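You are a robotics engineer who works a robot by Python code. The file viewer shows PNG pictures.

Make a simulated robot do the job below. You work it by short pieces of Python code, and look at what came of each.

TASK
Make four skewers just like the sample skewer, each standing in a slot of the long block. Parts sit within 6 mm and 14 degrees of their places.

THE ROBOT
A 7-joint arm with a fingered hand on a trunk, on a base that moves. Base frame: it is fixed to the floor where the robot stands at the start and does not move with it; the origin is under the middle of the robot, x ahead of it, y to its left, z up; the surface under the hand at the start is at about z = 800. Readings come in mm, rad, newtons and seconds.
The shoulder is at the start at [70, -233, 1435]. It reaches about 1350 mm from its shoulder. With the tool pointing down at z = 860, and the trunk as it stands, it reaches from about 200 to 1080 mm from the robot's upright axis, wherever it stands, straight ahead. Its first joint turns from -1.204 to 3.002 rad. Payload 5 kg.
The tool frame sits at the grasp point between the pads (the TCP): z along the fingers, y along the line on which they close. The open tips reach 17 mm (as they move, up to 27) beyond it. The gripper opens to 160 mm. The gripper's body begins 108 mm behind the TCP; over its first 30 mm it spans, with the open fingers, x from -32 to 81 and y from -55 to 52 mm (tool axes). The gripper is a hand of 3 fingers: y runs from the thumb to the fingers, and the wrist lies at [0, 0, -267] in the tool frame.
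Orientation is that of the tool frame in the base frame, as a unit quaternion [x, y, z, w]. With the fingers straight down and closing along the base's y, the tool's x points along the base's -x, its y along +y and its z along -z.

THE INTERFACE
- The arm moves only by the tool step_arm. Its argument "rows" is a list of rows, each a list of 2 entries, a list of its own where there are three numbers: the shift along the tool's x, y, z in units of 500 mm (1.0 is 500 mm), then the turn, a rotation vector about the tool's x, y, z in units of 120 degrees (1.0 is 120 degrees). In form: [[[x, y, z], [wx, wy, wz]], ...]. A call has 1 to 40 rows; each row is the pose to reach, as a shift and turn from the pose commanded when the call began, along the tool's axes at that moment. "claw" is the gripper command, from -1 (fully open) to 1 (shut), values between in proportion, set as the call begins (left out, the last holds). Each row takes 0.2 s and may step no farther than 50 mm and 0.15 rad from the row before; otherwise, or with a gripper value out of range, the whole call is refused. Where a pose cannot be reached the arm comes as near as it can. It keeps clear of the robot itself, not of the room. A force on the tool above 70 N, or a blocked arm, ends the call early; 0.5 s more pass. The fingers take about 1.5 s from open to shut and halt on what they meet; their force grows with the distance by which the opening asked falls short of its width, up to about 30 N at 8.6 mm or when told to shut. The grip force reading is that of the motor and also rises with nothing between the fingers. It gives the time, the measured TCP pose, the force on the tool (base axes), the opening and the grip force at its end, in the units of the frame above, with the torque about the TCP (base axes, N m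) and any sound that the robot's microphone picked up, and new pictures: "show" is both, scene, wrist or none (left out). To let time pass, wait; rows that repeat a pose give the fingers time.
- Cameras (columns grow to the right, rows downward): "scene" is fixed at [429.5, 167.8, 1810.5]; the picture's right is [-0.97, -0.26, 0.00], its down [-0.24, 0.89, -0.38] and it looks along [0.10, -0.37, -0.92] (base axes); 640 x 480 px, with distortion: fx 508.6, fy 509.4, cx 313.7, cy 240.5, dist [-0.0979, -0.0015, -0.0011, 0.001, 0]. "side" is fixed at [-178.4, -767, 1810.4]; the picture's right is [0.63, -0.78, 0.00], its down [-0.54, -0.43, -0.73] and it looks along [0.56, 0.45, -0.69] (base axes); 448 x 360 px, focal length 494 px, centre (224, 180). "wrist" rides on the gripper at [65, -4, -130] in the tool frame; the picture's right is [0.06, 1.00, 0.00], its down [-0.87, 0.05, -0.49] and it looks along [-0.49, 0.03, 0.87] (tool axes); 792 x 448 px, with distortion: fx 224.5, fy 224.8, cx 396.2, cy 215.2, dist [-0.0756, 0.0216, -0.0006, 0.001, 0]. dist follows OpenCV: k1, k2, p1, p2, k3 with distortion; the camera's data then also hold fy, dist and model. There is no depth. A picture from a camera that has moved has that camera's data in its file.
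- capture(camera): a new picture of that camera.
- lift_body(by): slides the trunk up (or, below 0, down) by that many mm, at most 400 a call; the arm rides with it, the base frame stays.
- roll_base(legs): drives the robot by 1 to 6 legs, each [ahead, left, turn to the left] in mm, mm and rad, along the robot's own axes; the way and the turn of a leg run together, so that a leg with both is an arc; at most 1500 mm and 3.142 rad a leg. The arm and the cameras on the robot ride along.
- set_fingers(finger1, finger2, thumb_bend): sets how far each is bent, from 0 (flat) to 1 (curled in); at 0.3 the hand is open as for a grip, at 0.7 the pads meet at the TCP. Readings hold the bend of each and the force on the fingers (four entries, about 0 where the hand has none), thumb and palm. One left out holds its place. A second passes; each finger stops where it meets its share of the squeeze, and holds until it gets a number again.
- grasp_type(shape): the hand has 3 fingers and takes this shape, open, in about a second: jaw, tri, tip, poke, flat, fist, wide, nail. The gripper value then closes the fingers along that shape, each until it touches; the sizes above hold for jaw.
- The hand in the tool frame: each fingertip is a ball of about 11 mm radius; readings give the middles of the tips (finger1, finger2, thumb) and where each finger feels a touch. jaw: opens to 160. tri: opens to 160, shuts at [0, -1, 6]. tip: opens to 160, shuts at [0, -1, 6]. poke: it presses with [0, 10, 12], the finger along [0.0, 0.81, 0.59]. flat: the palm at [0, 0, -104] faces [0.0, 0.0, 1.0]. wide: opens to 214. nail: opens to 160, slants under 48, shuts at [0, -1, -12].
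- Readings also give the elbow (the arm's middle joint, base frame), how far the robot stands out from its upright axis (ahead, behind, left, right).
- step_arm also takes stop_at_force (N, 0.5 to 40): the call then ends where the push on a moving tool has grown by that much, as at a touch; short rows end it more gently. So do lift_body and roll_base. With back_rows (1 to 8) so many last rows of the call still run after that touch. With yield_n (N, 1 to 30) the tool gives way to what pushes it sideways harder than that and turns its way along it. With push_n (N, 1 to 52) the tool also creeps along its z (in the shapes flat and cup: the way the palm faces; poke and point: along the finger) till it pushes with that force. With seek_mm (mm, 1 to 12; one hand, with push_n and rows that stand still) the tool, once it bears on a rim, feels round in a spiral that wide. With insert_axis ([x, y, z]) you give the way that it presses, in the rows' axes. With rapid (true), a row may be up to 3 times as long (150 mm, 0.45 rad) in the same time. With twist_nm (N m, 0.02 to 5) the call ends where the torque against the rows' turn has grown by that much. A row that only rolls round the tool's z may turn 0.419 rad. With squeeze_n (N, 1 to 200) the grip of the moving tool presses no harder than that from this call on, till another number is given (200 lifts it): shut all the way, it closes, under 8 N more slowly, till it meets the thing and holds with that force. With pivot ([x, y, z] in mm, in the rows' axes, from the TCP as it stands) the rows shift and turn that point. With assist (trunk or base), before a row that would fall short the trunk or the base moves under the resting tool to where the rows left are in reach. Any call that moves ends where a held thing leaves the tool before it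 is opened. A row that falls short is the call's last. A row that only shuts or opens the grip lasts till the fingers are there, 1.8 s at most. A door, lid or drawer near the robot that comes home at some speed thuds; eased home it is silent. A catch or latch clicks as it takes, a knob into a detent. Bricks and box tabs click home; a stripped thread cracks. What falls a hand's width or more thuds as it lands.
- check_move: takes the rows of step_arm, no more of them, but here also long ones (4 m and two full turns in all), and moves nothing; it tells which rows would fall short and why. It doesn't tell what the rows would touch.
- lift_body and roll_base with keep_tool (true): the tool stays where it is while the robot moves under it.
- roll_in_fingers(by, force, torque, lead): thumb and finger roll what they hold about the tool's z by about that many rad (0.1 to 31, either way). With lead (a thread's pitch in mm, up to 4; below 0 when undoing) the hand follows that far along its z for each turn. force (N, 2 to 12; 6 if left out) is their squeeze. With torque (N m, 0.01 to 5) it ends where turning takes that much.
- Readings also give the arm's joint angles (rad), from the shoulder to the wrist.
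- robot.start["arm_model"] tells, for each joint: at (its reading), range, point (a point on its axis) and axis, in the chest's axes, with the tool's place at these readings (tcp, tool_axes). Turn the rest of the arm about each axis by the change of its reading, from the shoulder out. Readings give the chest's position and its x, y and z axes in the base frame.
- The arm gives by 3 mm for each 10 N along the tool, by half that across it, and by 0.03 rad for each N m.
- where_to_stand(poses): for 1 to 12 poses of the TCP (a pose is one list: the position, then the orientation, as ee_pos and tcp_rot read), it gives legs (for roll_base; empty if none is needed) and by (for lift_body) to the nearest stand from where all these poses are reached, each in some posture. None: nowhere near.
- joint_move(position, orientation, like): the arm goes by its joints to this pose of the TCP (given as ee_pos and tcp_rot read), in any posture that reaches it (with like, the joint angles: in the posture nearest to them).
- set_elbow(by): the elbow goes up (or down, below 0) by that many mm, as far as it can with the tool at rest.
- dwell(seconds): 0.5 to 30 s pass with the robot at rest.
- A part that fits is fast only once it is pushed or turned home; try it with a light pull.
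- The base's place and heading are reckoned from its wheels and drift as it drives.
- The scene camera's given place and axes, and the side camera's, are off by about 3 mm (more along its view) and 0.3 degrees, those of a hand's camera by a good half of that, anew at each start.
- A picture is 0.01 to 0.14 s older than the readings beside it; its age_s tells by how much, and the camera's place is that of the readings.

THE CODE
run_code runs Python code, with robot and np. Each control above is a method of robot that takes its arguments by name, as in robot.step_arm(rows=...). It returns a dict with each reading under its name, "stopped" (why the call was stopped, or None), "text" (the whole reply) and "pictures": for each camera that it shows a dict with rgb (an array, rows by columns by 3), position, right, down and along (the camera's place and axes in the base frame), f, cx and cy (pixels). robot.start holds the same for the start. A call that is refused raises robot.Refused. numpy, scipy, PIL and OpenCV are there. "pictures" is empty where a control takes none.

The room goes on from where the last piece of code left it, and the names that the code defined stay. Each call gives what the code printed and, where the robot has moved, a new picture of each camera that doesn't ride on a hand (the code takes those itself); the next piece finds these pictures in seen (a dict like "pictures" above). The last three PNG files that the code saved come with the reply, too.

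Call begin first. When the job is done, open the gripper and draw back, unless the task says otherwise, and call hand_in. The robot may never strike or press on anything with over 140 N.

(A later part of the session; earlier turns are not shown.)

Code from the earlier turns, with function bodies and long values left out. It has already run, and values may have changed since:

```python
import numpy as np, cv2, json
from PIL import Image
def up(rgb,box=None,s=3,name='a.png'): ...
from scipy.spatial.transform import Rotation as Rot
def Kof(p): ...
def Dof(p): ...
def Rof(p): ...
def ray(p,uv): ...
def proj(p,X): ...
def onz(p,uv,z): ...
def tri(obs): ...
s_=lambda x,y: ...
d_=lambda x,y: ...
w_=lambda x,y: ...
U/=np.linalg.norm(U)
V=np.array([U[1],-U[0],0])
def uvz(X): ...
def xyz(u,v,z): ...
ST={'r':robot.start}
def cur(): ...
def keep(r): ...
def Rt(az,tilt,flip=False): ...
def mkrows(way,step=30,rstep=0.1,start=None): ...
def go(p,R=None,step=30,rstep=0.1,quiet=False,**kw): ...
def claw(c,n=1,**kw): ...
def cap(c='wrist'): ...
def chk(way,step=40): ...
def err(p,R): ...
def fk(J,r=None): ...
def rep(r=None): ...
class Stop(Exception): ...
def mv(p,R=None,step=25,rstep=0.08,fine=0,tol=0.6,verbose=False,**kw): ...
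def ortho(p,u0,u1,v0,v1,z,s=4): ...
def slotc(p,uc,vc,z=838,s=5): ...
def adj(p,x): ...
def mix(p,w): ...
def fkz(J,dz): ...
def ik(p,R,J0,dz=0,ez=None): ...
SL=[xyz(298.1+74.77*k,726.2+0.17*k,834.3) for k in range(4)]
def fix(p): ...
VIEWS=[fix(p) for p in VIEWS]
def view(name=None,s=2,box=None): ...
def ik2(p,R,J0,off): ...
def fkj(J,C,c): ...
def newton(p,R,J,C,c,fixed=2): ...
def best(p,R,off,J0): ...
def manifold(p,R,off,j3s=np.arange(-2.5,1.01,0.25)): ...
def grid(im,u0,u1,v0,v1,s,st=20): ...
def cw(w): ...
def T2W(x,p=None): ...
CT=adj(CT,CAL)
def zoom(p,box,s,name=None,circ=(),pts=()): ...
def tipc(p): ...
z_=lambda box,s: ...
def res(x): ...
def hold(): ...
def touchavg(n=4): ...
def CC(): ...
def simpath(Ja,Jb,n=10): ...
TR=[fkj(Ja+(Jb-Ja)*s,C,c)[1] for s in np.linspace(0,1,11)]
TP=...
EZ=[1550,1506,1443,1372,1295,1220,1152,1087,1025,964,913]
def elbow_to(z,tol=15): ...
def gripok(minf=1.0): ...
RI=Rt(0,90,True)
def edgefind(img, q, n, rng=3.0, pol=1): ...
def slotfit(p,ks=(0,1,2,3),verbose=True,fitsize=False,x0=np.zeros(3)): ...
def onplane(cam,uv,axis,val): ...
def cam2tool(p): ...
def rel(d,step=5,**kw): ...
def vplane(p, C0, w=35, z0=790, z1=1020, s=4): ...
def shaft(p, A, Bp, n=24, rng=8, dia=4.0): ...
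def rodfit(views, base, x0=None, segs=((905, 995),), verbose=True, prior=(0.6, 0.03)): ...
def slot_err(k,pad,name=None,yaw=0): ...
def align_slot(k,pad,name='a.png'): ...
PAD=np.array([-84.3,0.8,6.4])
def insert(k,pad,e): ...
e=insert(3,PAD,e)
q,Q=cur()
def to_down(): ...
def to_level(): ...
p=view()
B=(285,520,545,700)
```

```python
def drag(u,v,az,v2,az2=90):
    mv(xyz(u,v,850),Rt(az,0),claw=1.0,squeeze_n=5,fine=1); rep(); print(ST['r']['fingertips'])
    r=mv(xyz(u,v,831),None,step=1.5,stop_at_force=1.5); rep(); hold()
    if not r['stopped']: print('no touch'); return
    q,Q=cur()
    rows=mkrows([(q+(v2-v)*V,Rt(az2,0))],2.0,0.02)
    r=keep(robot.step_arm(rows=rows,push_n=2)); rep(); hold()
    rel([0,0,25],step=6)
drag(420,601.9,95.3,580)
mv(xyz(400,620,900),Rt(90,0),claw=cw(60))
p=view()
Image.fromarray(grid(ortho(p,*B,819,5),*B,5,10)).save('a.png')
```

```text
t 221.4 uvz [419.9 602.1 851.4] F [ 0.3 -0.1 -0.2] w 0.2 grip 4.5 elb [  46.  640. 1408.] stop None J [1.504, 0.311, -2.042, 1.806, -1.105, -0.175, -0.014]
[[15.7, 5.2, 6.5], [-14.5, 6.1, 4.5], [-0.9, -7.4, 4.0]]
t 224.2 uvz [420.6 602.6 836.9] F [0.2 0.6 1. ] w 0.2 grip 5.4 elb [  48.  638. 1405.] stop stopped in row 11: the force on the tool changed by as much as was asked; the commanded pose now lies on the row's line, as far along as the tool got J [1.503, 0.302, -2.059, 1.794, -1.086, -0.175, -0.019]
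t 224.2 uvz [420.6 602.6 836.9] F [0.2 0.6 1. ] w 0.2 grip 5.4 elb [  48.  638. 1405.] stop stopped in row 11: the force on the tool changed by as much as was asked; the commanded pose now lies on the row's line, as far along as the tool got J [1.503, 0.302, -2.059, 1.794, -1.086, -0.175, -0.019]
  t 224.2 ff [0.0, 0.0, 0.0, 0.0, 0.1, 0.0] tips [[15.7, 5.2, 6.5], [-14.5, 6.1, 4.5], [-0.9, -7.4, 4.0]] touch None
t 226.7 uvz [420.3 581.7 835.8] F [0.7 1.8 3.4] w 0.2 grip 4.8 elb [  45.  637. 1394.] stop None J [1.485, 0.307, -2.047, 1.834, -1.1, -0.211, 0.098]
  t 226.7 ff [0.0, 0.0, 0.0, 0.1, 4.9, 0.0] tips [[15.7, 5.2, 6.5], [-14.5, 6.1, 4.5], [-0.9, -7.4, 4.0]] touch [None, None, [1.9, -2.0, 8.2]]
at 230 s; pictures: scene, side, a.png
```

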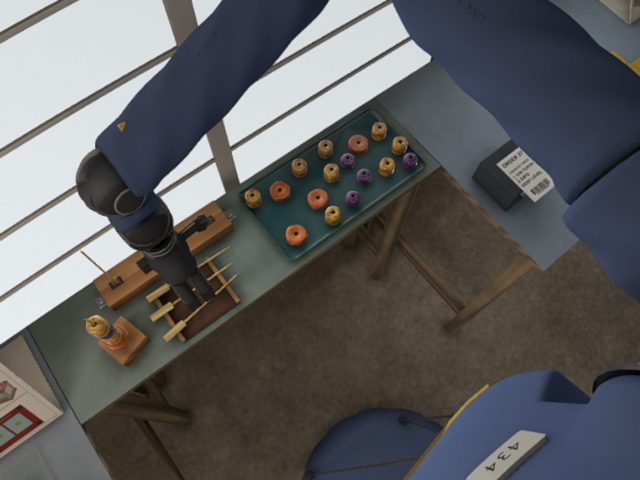

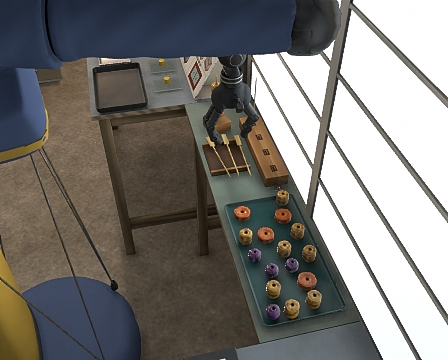

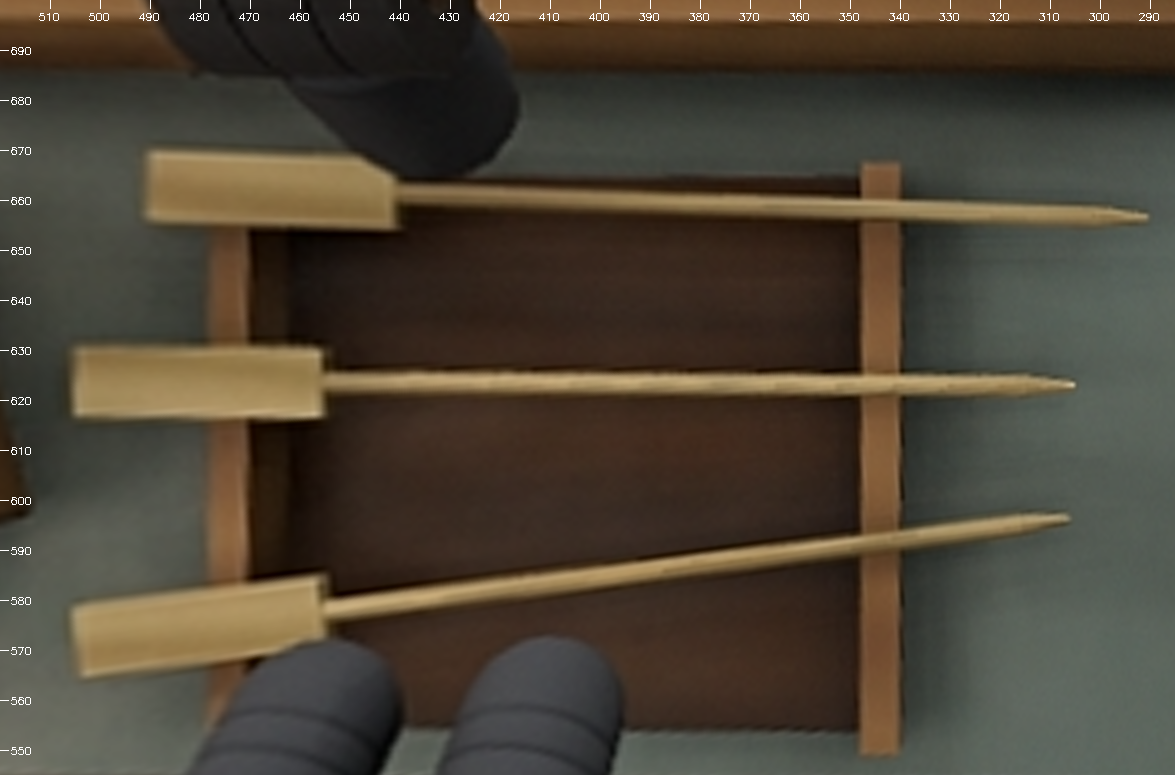

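```python
def touchz(n=3):
    T=[]
    for i in range(n):
        r=keep(robot.dwell(seconds=0.5)); t=r.get('touch')
        if t is not None and all(a is not None for a in t): T.append(t)
    print('  ff',r['finger forces'],'w',r['width'],'touch',np.mean(T,0).round(1).tolist() if T else r.get('touch'))
    return np.mean(T,0) if T else None
def pick_stick(sh,tip):
    sh=xyz(*sh,819);tip=xyz(*tip,819); d=(tip-sh)/np.linalg.norm(tip-sh); az=90+np.degrees(np.arcsin(d@V)); R_=Rt(az,0); g=sh+35*d
    mv(g+[0,0,30],R_,claw=cw(14),fine=1)
    for it in range(2):
        p=view(); t,R=cam2tool(p)
        c=np.array([onz(p,uv,819) for uv in shaft(p,sh+45*d,sh+100*d)]); cl=(c-t)@R
        k=np.polyfit(cl[:,0],cl[:,1],1); print('line in tool: y0 %.2f yaw %.2f z %.2f n %d'%(k[1],np.degrees(k[0]),cl[:,2].mean(),len(c)))
        q,Q=cur(); dz=cl[:,2].mean()-(9 if it==0 else 6.6)
        r=mv(q+R@[0,k[1],dz],Q@Rot.from_rotvec([0,0,k[0] if it==0 else 0]).as_matrix(),step=4,stop_at_force=3)
        if r['stopped']: raise Stop('touch')
    rep()
    for it in range(4):
        claw(cw(8),2); claw(1.0,3,squeeze_n=5); T=touchz()
        if T is None: raise Stop('no grip')
        z=T[:,2].mean()
        if abs(z-6.1)<1.0: break
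        claw(cw(8),2); rel([0,0,0.8*(6.1-z)],step=1)
    p=view(); t,R=cam2tool(p)
    a=zoom(p,(350,200,440,320),6)
    rel([0,0,15],step=5); T=touchz()
    p=view(); Image.fromarray(np.hstack([a,zoom(p,(350,200,440,320),6)])).save('a.png'); return T
T=pick_stick((455,578),(306,596.5))
```

```text
line in tool: y0 -2.03 yaw -0.28 z 29.44 n 24
line in tool: y0 0.25 yaw 0.30 z 8.56 n 24
t 233.8 uvz [421.7 582.9 823.7] F [-0.2  0.2 -0.2] w 13.0 grip 0.1 elb [  53.  636. 1390.] stop None J [1.485, 0.295, -2.066, 1.819, -1.082, -0.202, -0.026]
  ff [2.6, 2.7, 0.0, 0.0, 5.4, 0.1] w 0.0 touch [[15.4, 2.2, 4.4], [-15.2, 2.1, 4.9], [-0.4, -2.0, 4.0]]
  ff [2.5, 2.4, 0.0, 0.1, 4.9, 0.0] w 0.0 touch [[15.0, 1.8, 6.2], [-14.8, 2.8, 5.6], [0.0, -1.8, 6.0]]
  ff [2.7, 2.7, 0.1, 0.0, 5.4, 0.0] w 0.4 touch [[15.1, 2.4, 5.9], [-14.8, 3.5, 6.7], [0.5, -1.5, 5.9]]
at 245 s; pictures: scene, side, a.png
```

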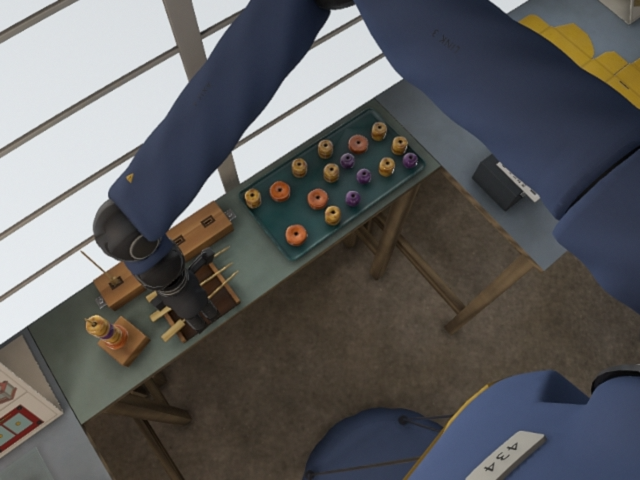

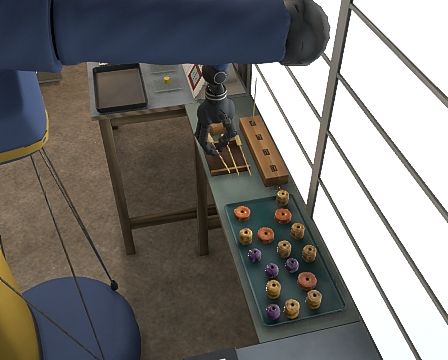

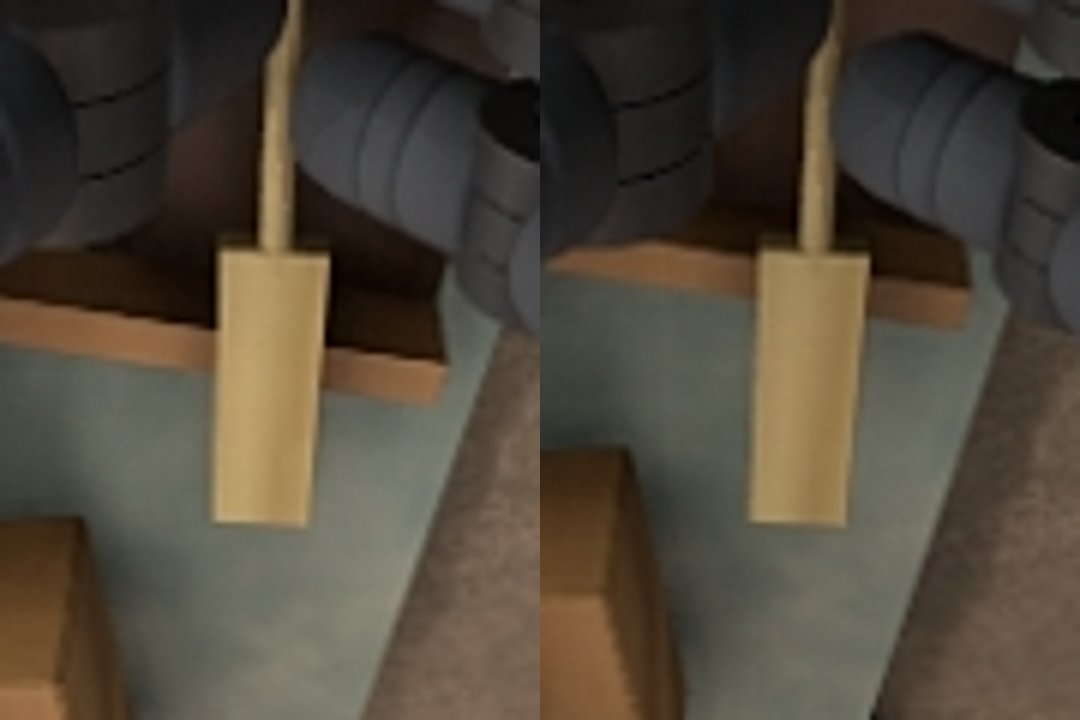

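```python
def padfrom(end_px,zt):
    X=onplane(CT,end_px,2,zt-2); return X+[0,0,2]
PAD=padfrom(z_((350,200),6)(260,524.5),6.1); print(PAD)
def carry(k,pad):
    mv(xyz(400,590,920),Rt(90,0),step=15); gripok()
    to_level()
    uk=uvz(SL[k])[0]
    mv(xyz(uk,700,990),RI,step=20)
    mv(SL[k]+xyz(0,1,16)-RI@pad,RI,step=15); rep(); hold(); gripok()
    return align_slot(k,pad)
e=carry(2,PAD)
```

```text
[-82.9   1.9   6.1]
t 266.0 uvz [ 358.6  619.4 1040.7] F [-0.8  0.2 -0.1] w 0.8 grip 5.0 elb [-95. 159. 916.] stop None J [0.051, 0.407, -1.044, 2.217, 1.148, -0.354, 1.393]
  t 266.0 ff [2.3, 2.4, 0.1, 0.1, 4.5, 0.0] tips [[14.7, 10.8, 6.2], [-14.6, 10.5, 5.6], [0.8, -10.9, 5.6]] touch [[14.9, 1.8, 7.3], [-15.4, 2.7, 7.0], [-0.2, -2.0, 6.8]]
t 269.3 uvz [449.2 720.1 933.2] F [-0.   0.3  1. ] w 0.0 grip 5.0 elb [ 65. 183. 894.] stop None J [0.141, 0.129, -0.969, 1.738, 1.157, -0.232, 1.517]
  t 269.3 ff [2.1, 2.1, 0.0, 0.1, 4.5, 0.1] tips [[14.7, 10.8, 6.2], [-14.6, 10.5, 5.6], [0.4, -11.5, 4.2]] touch [[14.9, 2.3, 6.4], [-15.3, 1.9, 6.8], [-0.1, -1.6, 6.8]]
slot - handle end [0.28, 1.46, -14.94] shift [0.1 1.1 1.4] axis [0.  0.2]
slot - handle end [1.22, 0.09, -8.24] shift [-0.5  1.8  1.1] axis [0.  0.2]
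slot - handle end [-0.14, -0.34, -3.61] shift [-0.8  1.7  0.9] axis [-0.   0.3]
at 271 s; pictures: scene, side, a.png
```

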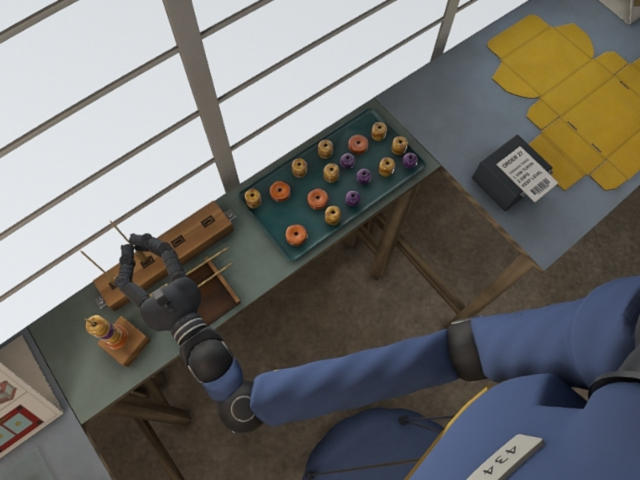

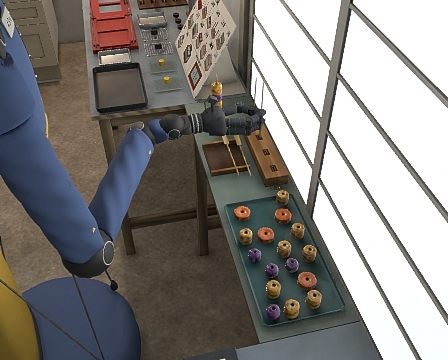

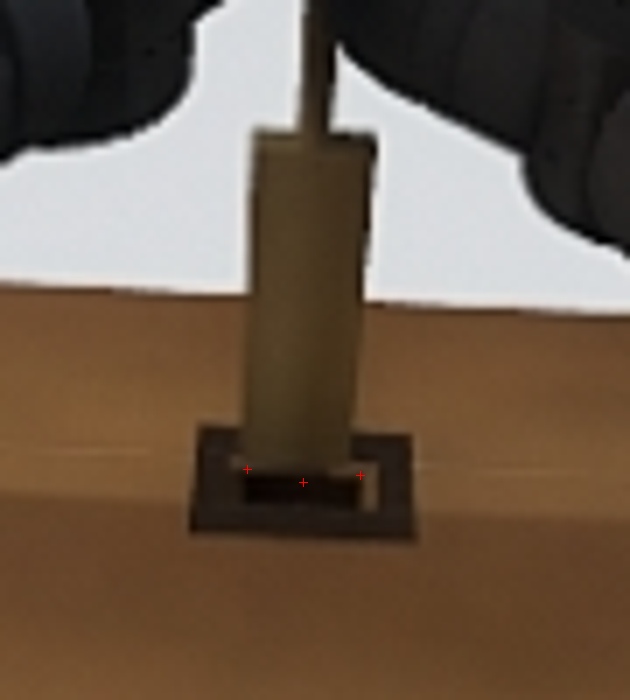

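```python
PAD=padfrom(z_((350,220),7)(296,468.5),6.7); print(PAD)
e=slot_err(2,PAD); rel(e+[0,0,2],stop_at_force=4); e=slot_err(2,PAD)
e=insert(2,PAD,e)
```

```text
[-83.    1.    6.7]
slot - handle end [-1.08, -0.96, -3.5] shift [-0.8  1.7  0.9] axis [-0.   0.3]
slot - handle end [-0.13, -0.49, -2.19] shift [-0.9  0.4  0.8] axis [-0.   0.4]
  t 273.3 ff [2.2, 2.3, 0.0, 0.0, 4.5, 0.0] tips [[14.7, 10.8, 6.2], [-14.6, 10.5, 5.6], [0.4, -11.5, 4.2]] touch [[15.0, 2.4, 7.1], [-14.9, 2.1, 6.7], [0.0, -2.4, 7.4]]
slot - handle end [-0.35, 0.88, 4.25] shift [0.1 2.7 0.3] axis [0.  0.3]
  t 275.2 ff [2.2, 2.3, 0.1, 0.1, 4.4, 0.0] tips [[14.7, 10.8, 6.2], [-14.6, 10.5, 5.6], [0.4, -11.5, 4.2]] touch [[14.3, 2.5, 7.0], [-14.6, 1.8, 7.9], [0.2, -2.2, 6.7]]
slot - handle end [-0.33, -0.87, 14.88] shift [-0.5  2.1  0.9] axis [0.  0.4]
  t 277.2 ff [2.2, 2.2, 0.0, 0.0, 4.3, 0.0] tips [[14.7, 10.8, 6.2], [-14.6, 10.5, 5.6], [0.4, -11.5, 4.2]] touch [[15.0, 2.3, 6.6], [-15.0, 1.9, 7.2], [0.1, -2.0, 7.0]]
slot - handle end [-0.39, -0.31, 24.21] shift [-0.5  1.1  1.5] axis [0.  0.3]
t 278.7 uvz [447.6 721.2 890. ] F [-0.6 -0.1  0.2] w 0.0 grip 5.0 elb [ 59. 183. 891.] stop stopped in row 5: the force on the tool changed by as much as was asked; the commanded pose now lies on the row's line, as far along as the tool got J [0.136, 0.133, -0.977, 1.655, 1.148, -0.194, 1.6]
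  t 278.7 ff [2.1, 1.9, 0.1, 0.0, 4.2, 0.1] tips [[14.7, 10.8, 6.2], [-14.6, 10.5, 5.6], [-0.2, -11.8, 4.8]] touch [[14.5, 1.7, 7.1], [-15.7, 2.2, 6.8], [-0.2, -1.4, 7.1]]
slot - handle end [0.33, 0.03, 27.02] shift [-0.9  1.   0.4] axis [-0.1  0.3]
at 279 s; pictures: scene, side, a.png
```

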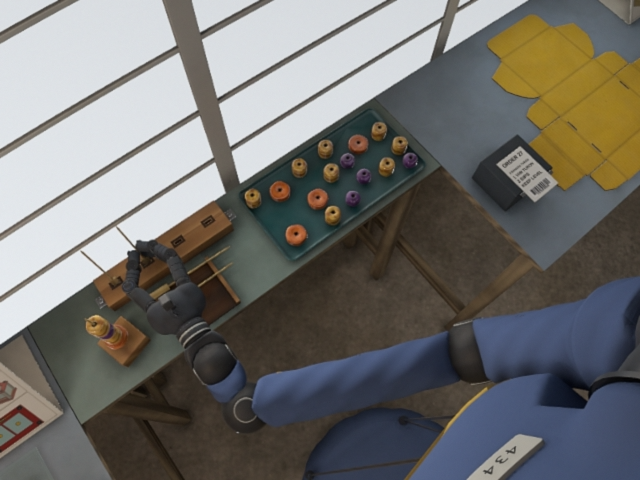

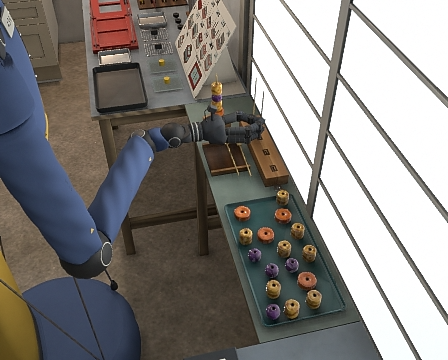

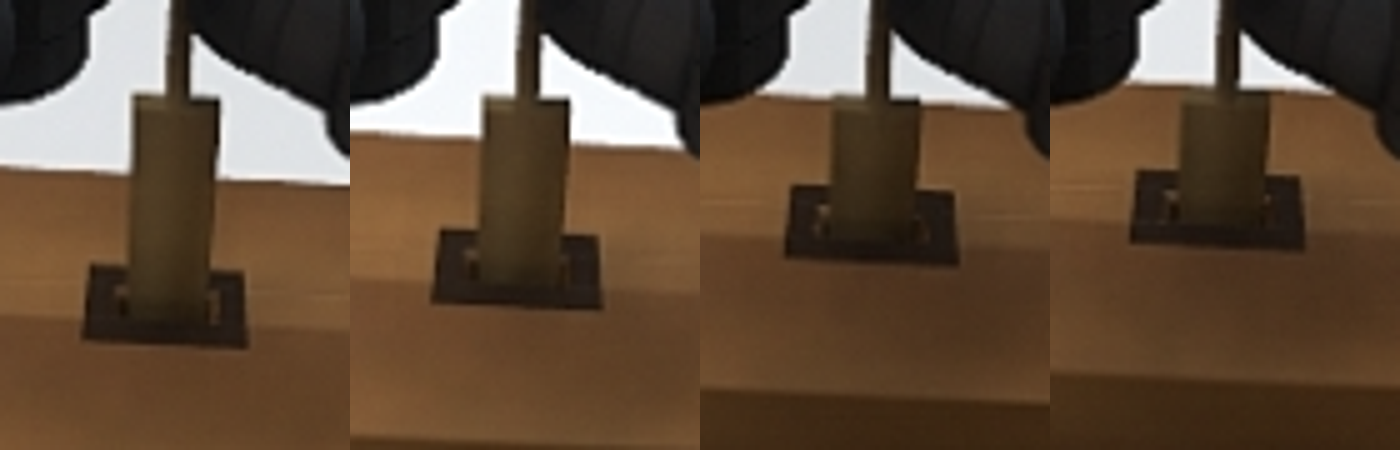

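```python
def release_level():
    claw(cw(12),3); q,Q=cur(); rel(-45*Q[:,2]+[0,0,3],step=8)
    p=view('b.png'); rel(-30*V+[0,0,50],step=15)
    mv(TP[10],TR[10],step=25); to_down()
release_level()
mv(xyz(410,620,900),Rt(90,0),claw=1.0,squeeze_n=5)
drag(415,623.8,90,585)
mv(xyz(398,640,860),Rt(88,0))
drag(398,660.3,88.2,628)
mv(xyz(400,620,900),Rt(90,0),claw=cw(80))
p=view()
Image.fromarray(grid(ortho(p,*B,819,5),*B,5,10)).save('a.png')
```

```text
t 299.1 uvz [ 339.7  601.1 1043.3] F [ 0.9  0.9 -0.7] w 11.3 grip 0.2 elb [ -59.  616. 1545.] stop None J [1.775, 0.499, -1.958, 2.08, -1.236, 0.012, 0.154]
t 303.5 uvz [413.6 623.8 850.6] F [ 0.3 -0.1 -0.1] w 0.0 grip 4.8 elb [  41.  641. 1415.] stop None J [1.529, 0.318, -2.058, 1.782, -1.086, -0.14, 0.044]
[[15.7, 5.7, 6.3], [-15.0, 6.4, 6.2], [0.5, -6.4, 4.3]]
t 306.9 uvz [416.4 621.7 836.6] F [-0.6 -0.3  1. ] w 0.0 grip 4.6 elb [  43.  638. 1402.] stop stopped in row 13: the force on the tool changed by as much as was asked; the commanded pose now lies on the row's line, as far along as the tool got J [1.51, 0.312, -2.063, 1.763, -1.075, -0.15, 0.031]
t 306.9 uvz [416.4 621.7 836.6] F [-0.6 -0.3  1. ] w 0.0 grip 4.6 elb [  43.  638. 1402.] stop stopped in row 13: the force on the tool changed by as much as was asked; the commanded pose now lies on the row's line, as far along as the tool got J [1.51, 0.312, -2.063, 1.763, -1.075, -0.15, 0.031]
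  t 306.9 ff [0.0, 0.1, 0.1, 0.1, 0.0, 0.0] tips [[15.7, 5.7, 6.3], [-15.0, 6.4, 6.2], [0.2, -5.6, 3.8]] touch None
t 311.4 uvz [416.5 582.  835.5] F [1.  0.8 2.5] w 0.0 grip 5.4 elb [  46.  637. 1398.] stop None J [1.497, 0.307, -2.059, 1.841, -1.096, -0.208, 0.112]
  t 311.4 ff [0.0, 0.0, 0.0, 0.1, 0.0, 0.0] tips [[15.7, 5.7, 6.3], [-15.0, 6.4, 6.2], [-0.5, -7.3, 4.2]] touch None
t 316.0 uvz [396.1 660.3 849.6] F [-0.4 -0.5 -0.2] w 0.0 grip 4.9 elb [  23.  638. 1414.] stop None J [1.524, 0.347, -2.047, 1.724, -1.091, -0.127, 0.003]
[[15.7, 5.7, 6.3], [-15.0, 6.4, 6.2], [-0.5, -7.3, 4.2]]
t 319.2 uvz [400.  659.5 835.1] F [0.2 0.3 1.1] w 0.0 grip 5.0 elb [  27.  637. 1403.] stop stopped in row 12: the force on the tool changed by as much as was asked; the commanded pose now lies on the row's line, as far along as the tool got J [1.504, 0.34, -2.051, 1.707, -1.08, -0.136, -0.007]
t 319.2 uvz [400.  659.5 835.1] F [0.2 0.3 1.1] w 0.0 grip 5.0 elb [  27.  637. 1403.] stop stopped in row 12: the force on the tool changed by as much as was asked; the commanded pose now lies on the row's line, as far along as the tool got J [1.504, 0.34, -2.051, 1.707, -1.08, -0.136, -0.007]
  t 319.2 ff [0.0, 0.0, 0.0, 0.1, 0.0, 0.0] tips [[15.7, 5.7, 6.3], [-14.8, 7.0, 6.3], [-0.5, -7.3, 4.2]] touch None
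t 322.9 uvz [400.  626.7 836.4] F [0.2 0.8 0.6] w 0.0 grip 5.2 elb [  22.  635. 1401.] stop None J [1.497, 0.347, -2.049, 1.775, -1.086, -0.173, 0.012]
  t 322.9 ff [0.0, 0.0, 0.1, 0.0, 0.1, 0.0] tips [[15.7, 5.7, 6.3], [-14.8, 7.0, 6.3], [-0.5, -7.3, 4.2]] touch None
at 325 s; pictures: scene, side, b.png, a.png
```

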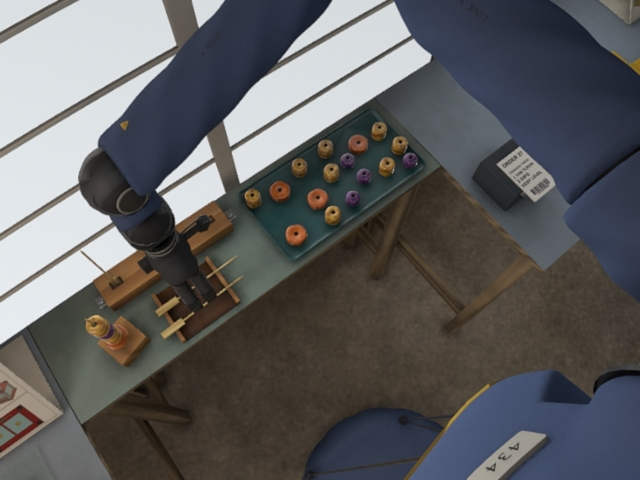

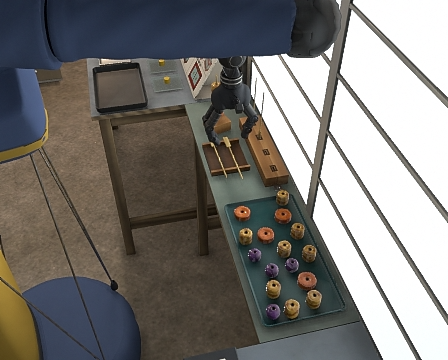

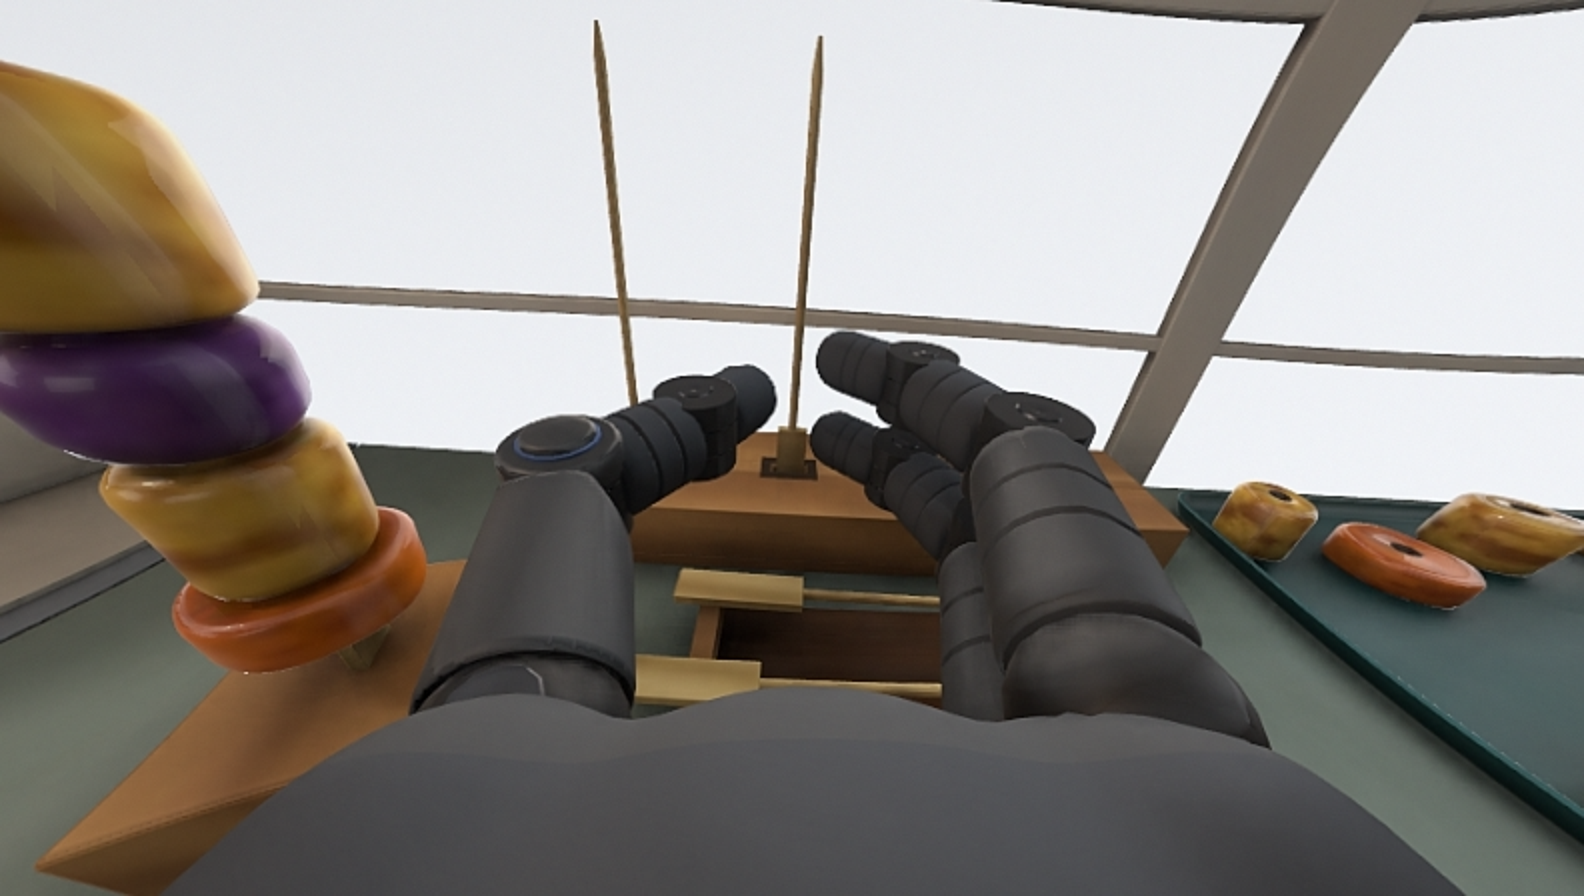

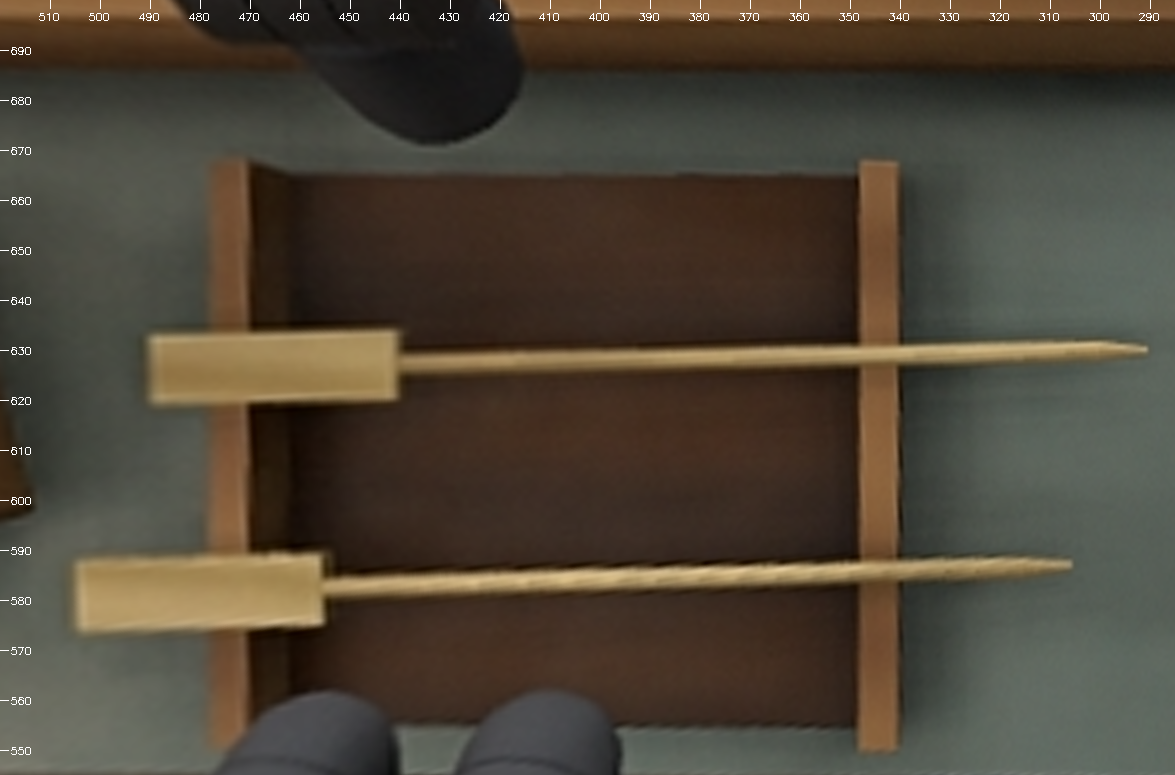

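```python
claw(cw(14),2)
T=pick_stick((440,627),(290.5,630.3))
```

```text
line in tool: y0 0.45 yaw 0.55 z 30.86 n 24
line in tool: y0 1.20 yaw -0.05 z 10.14 n 24
t 331.3 uvz [406.1 626.8 825. ] F [ 0.1 -0.9 -0.8] w 13.7 grip 0.0 elb [  31.  633. 1387.] stop None J [1.492, 0.333, -2.047, 1.759, -1.087, -0.166, -0.007]
  ff [2.6, 2.7, 0.0, 0.1, 5.3, 0.1] w 0.4 touch [[15.0, 1.9, 4.6], [-15.0, 2.0, 5.0], [-0.1, -1.7, 4.4]]
  ff [2.5, 2.1, 0.0, 0.0, 4.6, 0.0] w 1.3 touch [[14.7, 1.9, 6.0], [-15.6, 3.0, 5.2], [1.7, -2.1, 5.9]]
  ff [2.7, 2.1, 0.0, 0.1, 4.9, 0.1] w 0.1 touch [[15.3, 1.0, 5.8], [-16.2, 2.9, 5.8], [1.1, -1.9, 5.8]]
at 343 s; pictures: scene, side, a.png
```

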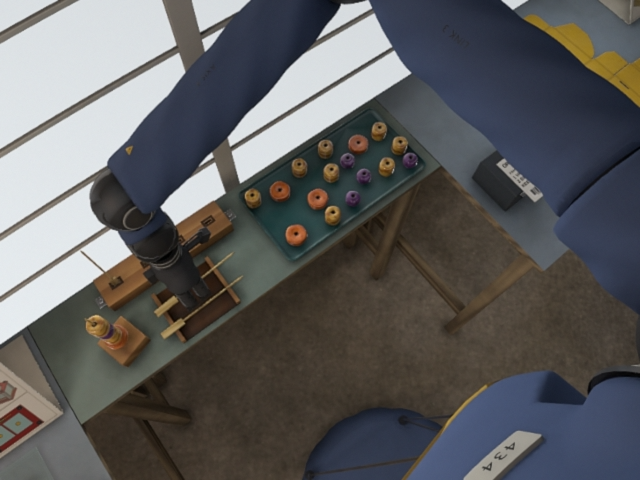

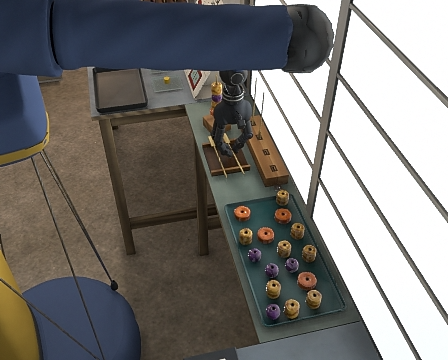

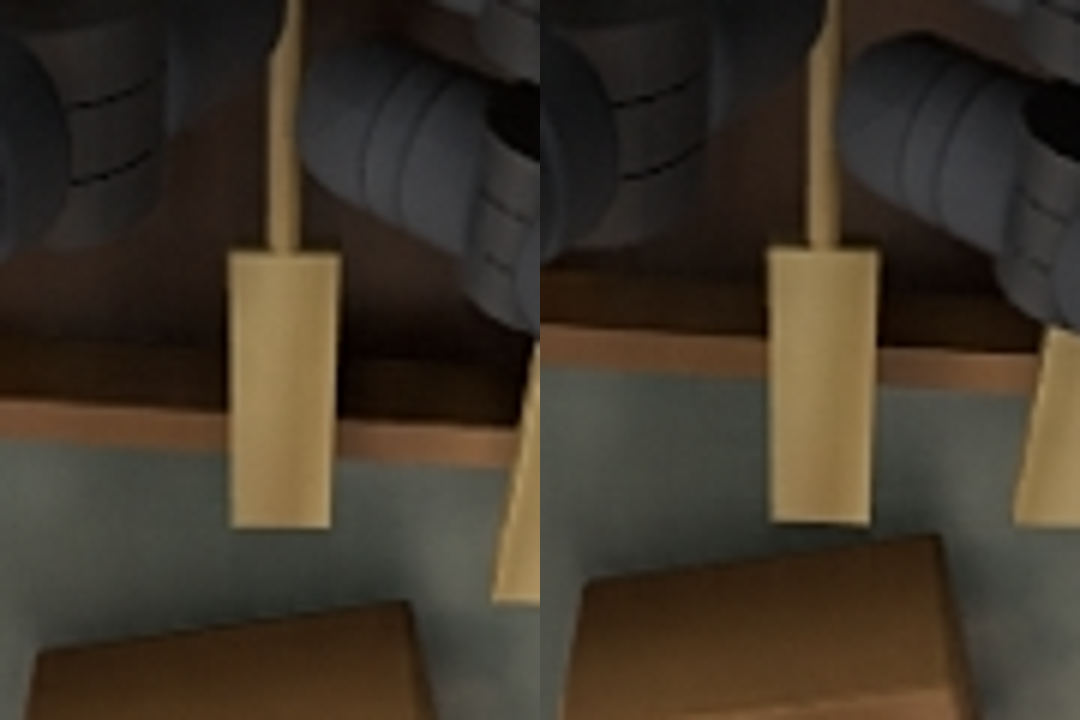

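```python
def inhand(p,zt):
    cam=dict(CT); cam['rgb']=p['rgb']
    px=shaft(cam,np.array([32,0,zt]),np.array([95,0,zt]),rng=16)
    c=np.array([onplane(CT,uv,2,zt) for uv in px]); k=np.polyfit(c[:,0],c[:,1],1)
    print('in hand: y0 %.2f yaw %.2f n %d'%(k[1],np.degrees(k[0]),len(c))); return k
def carry(k,xend):
    mv(xyz(400,590,920),Rt(90,0),step=15); gripok()
    to_level()
    uk=uvz(SL[k])[0]
    mv(xyz(uk,700,990),RI,step=20)
    T=touchz(); zt=T[:,2].mean(); kk=inhand(view(),zt)
    pad=np.array([xend,kk[1]+kk[0]*xend,zt]); R_=RI@Rot.from_rotvec([0,0,-kk[0]]).as_matrix(); print(pad)
    mv(SL[k]+xyz(0,1,16)-R_@pad,R_,step=15); rep(); hold(); gripok()
    inhand(view(),zt)
    return pad,align_slot(k,pad)
PAD=padfrom(z_((350,200),6)(281,523),5.8); print(PAD)
PAD,e=carry(1,PAD[0])
```

```text
[-82.    4.9   5.8]
t 364.9 uvz [ 361.1  619.5 1040.9] F [0.9 0.1 0.7] w 0.7 grip 5.4 elb [-101.  175.  926.] stop None J [0.082, 0.426, -1.089, 2.203, 1.187, -0.353, 1.419]
  t 364.9 ff [2.5, 2.0, 0.0, 0.0, 4.6, 0.0] tips [[14.7, 10.7, 6.4], [-15.1, 11.6, 6.4], [-0.2, -11.5, 5.6]] touch [[15.9, 1.6, 6.0], [-15.8, 3.2, 6.4], [0.5, -2.1, 5.7]]
  ff [2.5, 2.1, 0.0, 0.0, 4.7, 0.1] w 0.7 touch [[15.1, 1.2, 6.2], [-15.8, 3.4, 6.0], [-0.1, -2.3, 6.1]]
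in hand: y0 0.19 yaw -2.56 n 24
[-82.    3.9   6.1]
t 369.3 uvz [374.6 723.3 931.9] F [-1.1  1.  -1.4] w 0.7 grip 4.9 elb [-10. 189. 902.] stop None J [0.119, 0.258, -0.956, 1.819, 1.148, -0.265, 1.616]
  t 369.3 ff [2.6, 2.0, 0.0, 0.0, 4.6, 0.1] tips [[14.7, 10.7, 6.4], [-15.1, 11.6, 6.4], [-0.2, -11.5, 5.6]] touch [[15.3, 2.0, 6.4], [-16.1, 3.0, 7.0], [0.2, -1.5, 5.8]]
in hand: y0 0.17 yaw -2.55 n 24
slot - handle end [-1.6, -1.6, -15.08] shift [-0.4  1.5  1.1] axis [-2.4  0.1]
slot - handle end [-0.13, 0.48, -8.44] shift [-1.2  1.   0.6] axis [-2.3  0.2]
slot - handle end [0.4, -0.37, -3.22] shift [-0.   1.4  1.1] axis [-2.3  0.2]
at 371 s; pictures: scene, side, a.png
```

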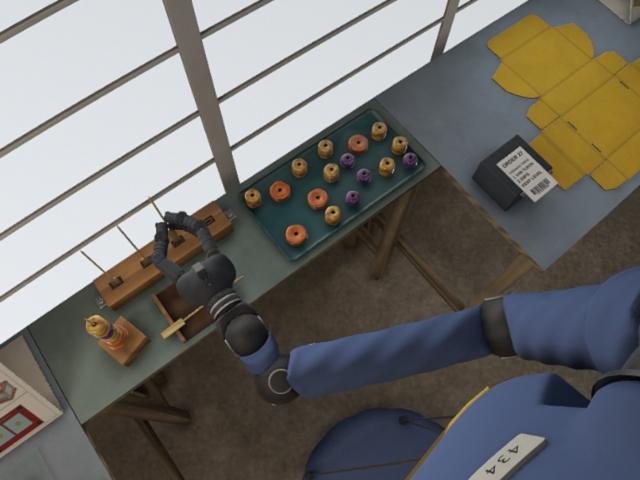

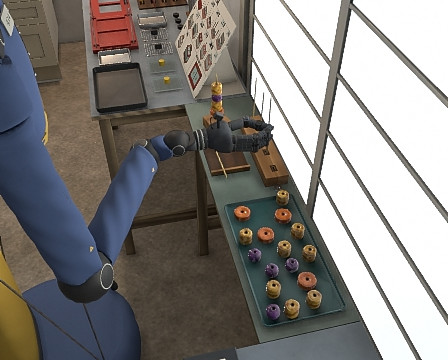

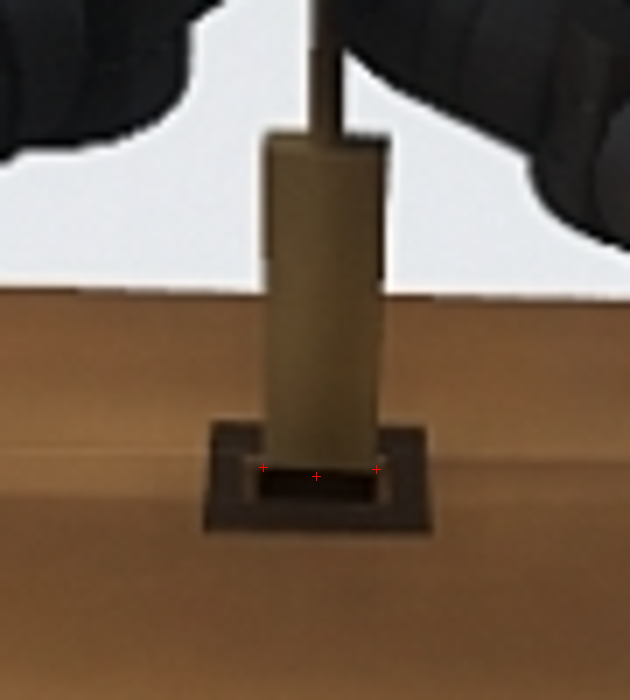

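```python
e=insert(1,PAD,e)
```

```text
t 372.7 ff [2.5, 2.0, 0.0, 0.0, 4.5, 0.1] tips [[14.7, 10.7, 6.4], [-15.1, 11.6, 6.4], [-0.2, -11.5, 5.6]] touch [[15.2, 1.2, 5.7], [-15.4, 3.1, 6.6], [0.1, -1.8, 5.7]]
slot - handle end [0.95, -0.75, 4.65] shift [-0.6  1.5  0.7] axis [-2.1  0.2]
  t 374.6 ff [2.3, 2.1, 0.0, 0.0, 4.6, 0.1] tips [[14.7, 10.7, 6.4], [-15.1, 11.6, 6.4], [-0.2, -11.5, 5.6]] touch [[15.5, 1.2, 5.7], [-16.2, 3.2, 6.2], [-0.5, -1.8, 5.8]]
slot - handle end [-0.69, 0.86, 13.23] shift [0.1 1.  0.1] axis [-2.2  0.2]
  t 376.5 ff [2.7, 2.0, 0.1, 0.0, 4.6, 0.1] tips [[14.7, 10.7, 6.4], [-15.1, 11.6, 6.4], [-0.2, -11.5, 5.6]] touch [[14.7, 1.0, 5.9], [-15.8, 3.2, 6.2], [0.0, -1.8, 6.3]]
slot - handle end [0.07, 0.29, 23.42] shift [-0.2  1.5  0.8] axis [-2.3  0.2]
t 378.2 uvz [371.1 722.  890.9] F [0.3 0.3 2.4] w 0.5 grip 5.1 elb [ -9. 180. 903.] stop stopped in row 6: the force on the tool changed by as much as was asked; the commanded pose now lies on the row's line, as far along as the tool got J [0.106, 0.257, -0.962, 1.738, 1.136, -0.22, 1.693]
  t 378.2 ff [2.7, 2.3, 0.0, 0.0, 5.2, 0.1] tips [[14.7, 10.7, 6.4], [-14.7, 11.0, 6.0], [-0.2, -11.5, 5.6]] touch [[15.7, 0.4, 5.9], [-15.8, 3.0, 6.2], [0.8, -2.0, 5.9]]
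slot - handle end [0.16, -0.39, 26.47] shift [-1.8  1.3  0.8] axis [-2.3  0.2]
at 378 s; pictures: scene, side, a.png
```

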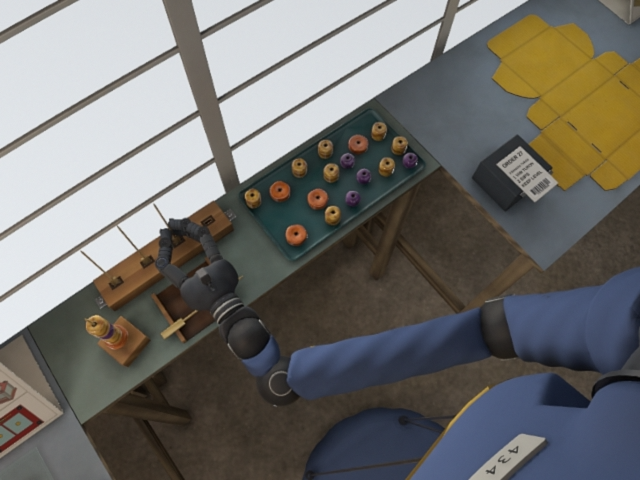

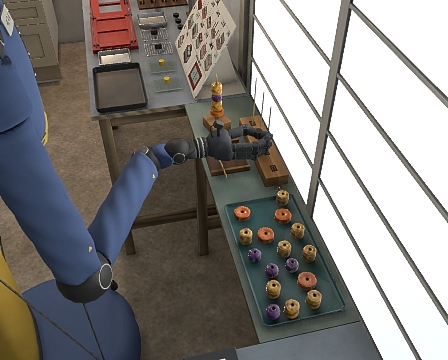

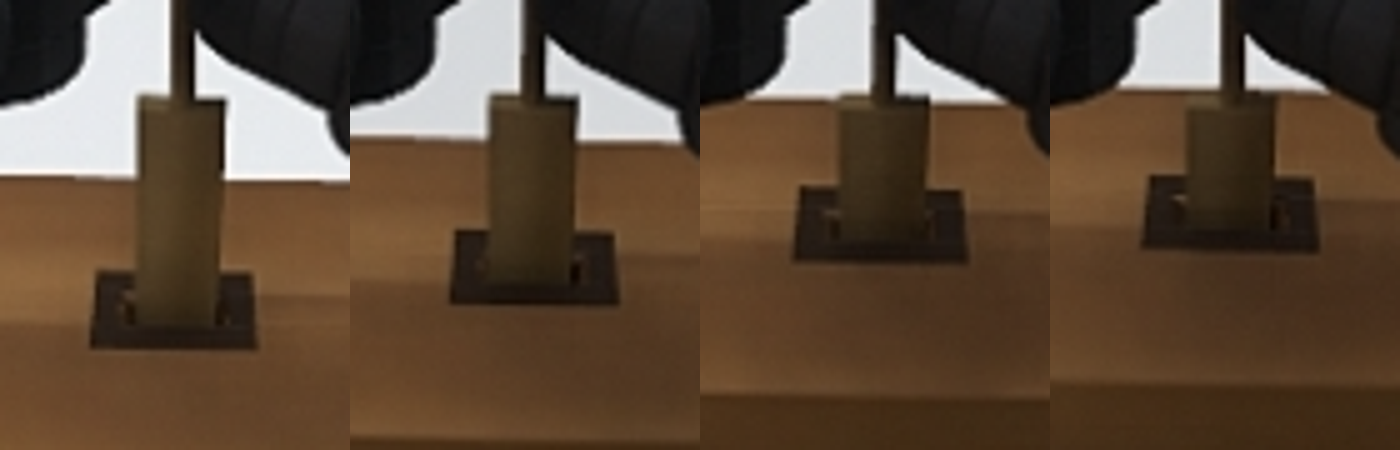

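```python
release_level()
mv(xyz(410,590,900),Rt(90,0))
T=pick_stick((455,582.3),(305.5,587.2))
```

```text
t 398.4 uvz [ 340.9  598.9 1040.6] F [ 0.4  1.  -0.3] w 10.7 grip 0.0 elb [ -58.  614. 1543.] stop None J [1.803, 0.497, -1.957, 2.093, -1.237, 0.042, 0.169]
line in tool: y0 -0.55 yaw 0.40 z 30.71 n 24
line in tool: y0 -1.23 yaw 0.35 z 8.79 n 24
t 404.7 uvz [418.5 583.7 826. ] F [0.1 0.2 0.8] w 12.6 grip 0.0 elb [  51.  638. 1389.] stop None J [1.506, 0.298, -2.072, 1.84, -1.082, -0.199, 0.082]
  ff [2.7, 2.5, 0.0, 0.1, 5.2, 0.0] w 0.0 touch [[15.0, 1.9, 5.9], [-15.3, 1.5, 6.0], [0.5, -2.0, 6.0]]
  ff [2.6, 2.5, 0.1, 0.0, 5.0, 0.0] w 0.0 touch [[15.0, 2.2, 4.6], [-15.2, 2.3, 6.1], [0.5, -2.0, 5.7]]
at 411 s; pictures: scene, side, b.png, a.png
```

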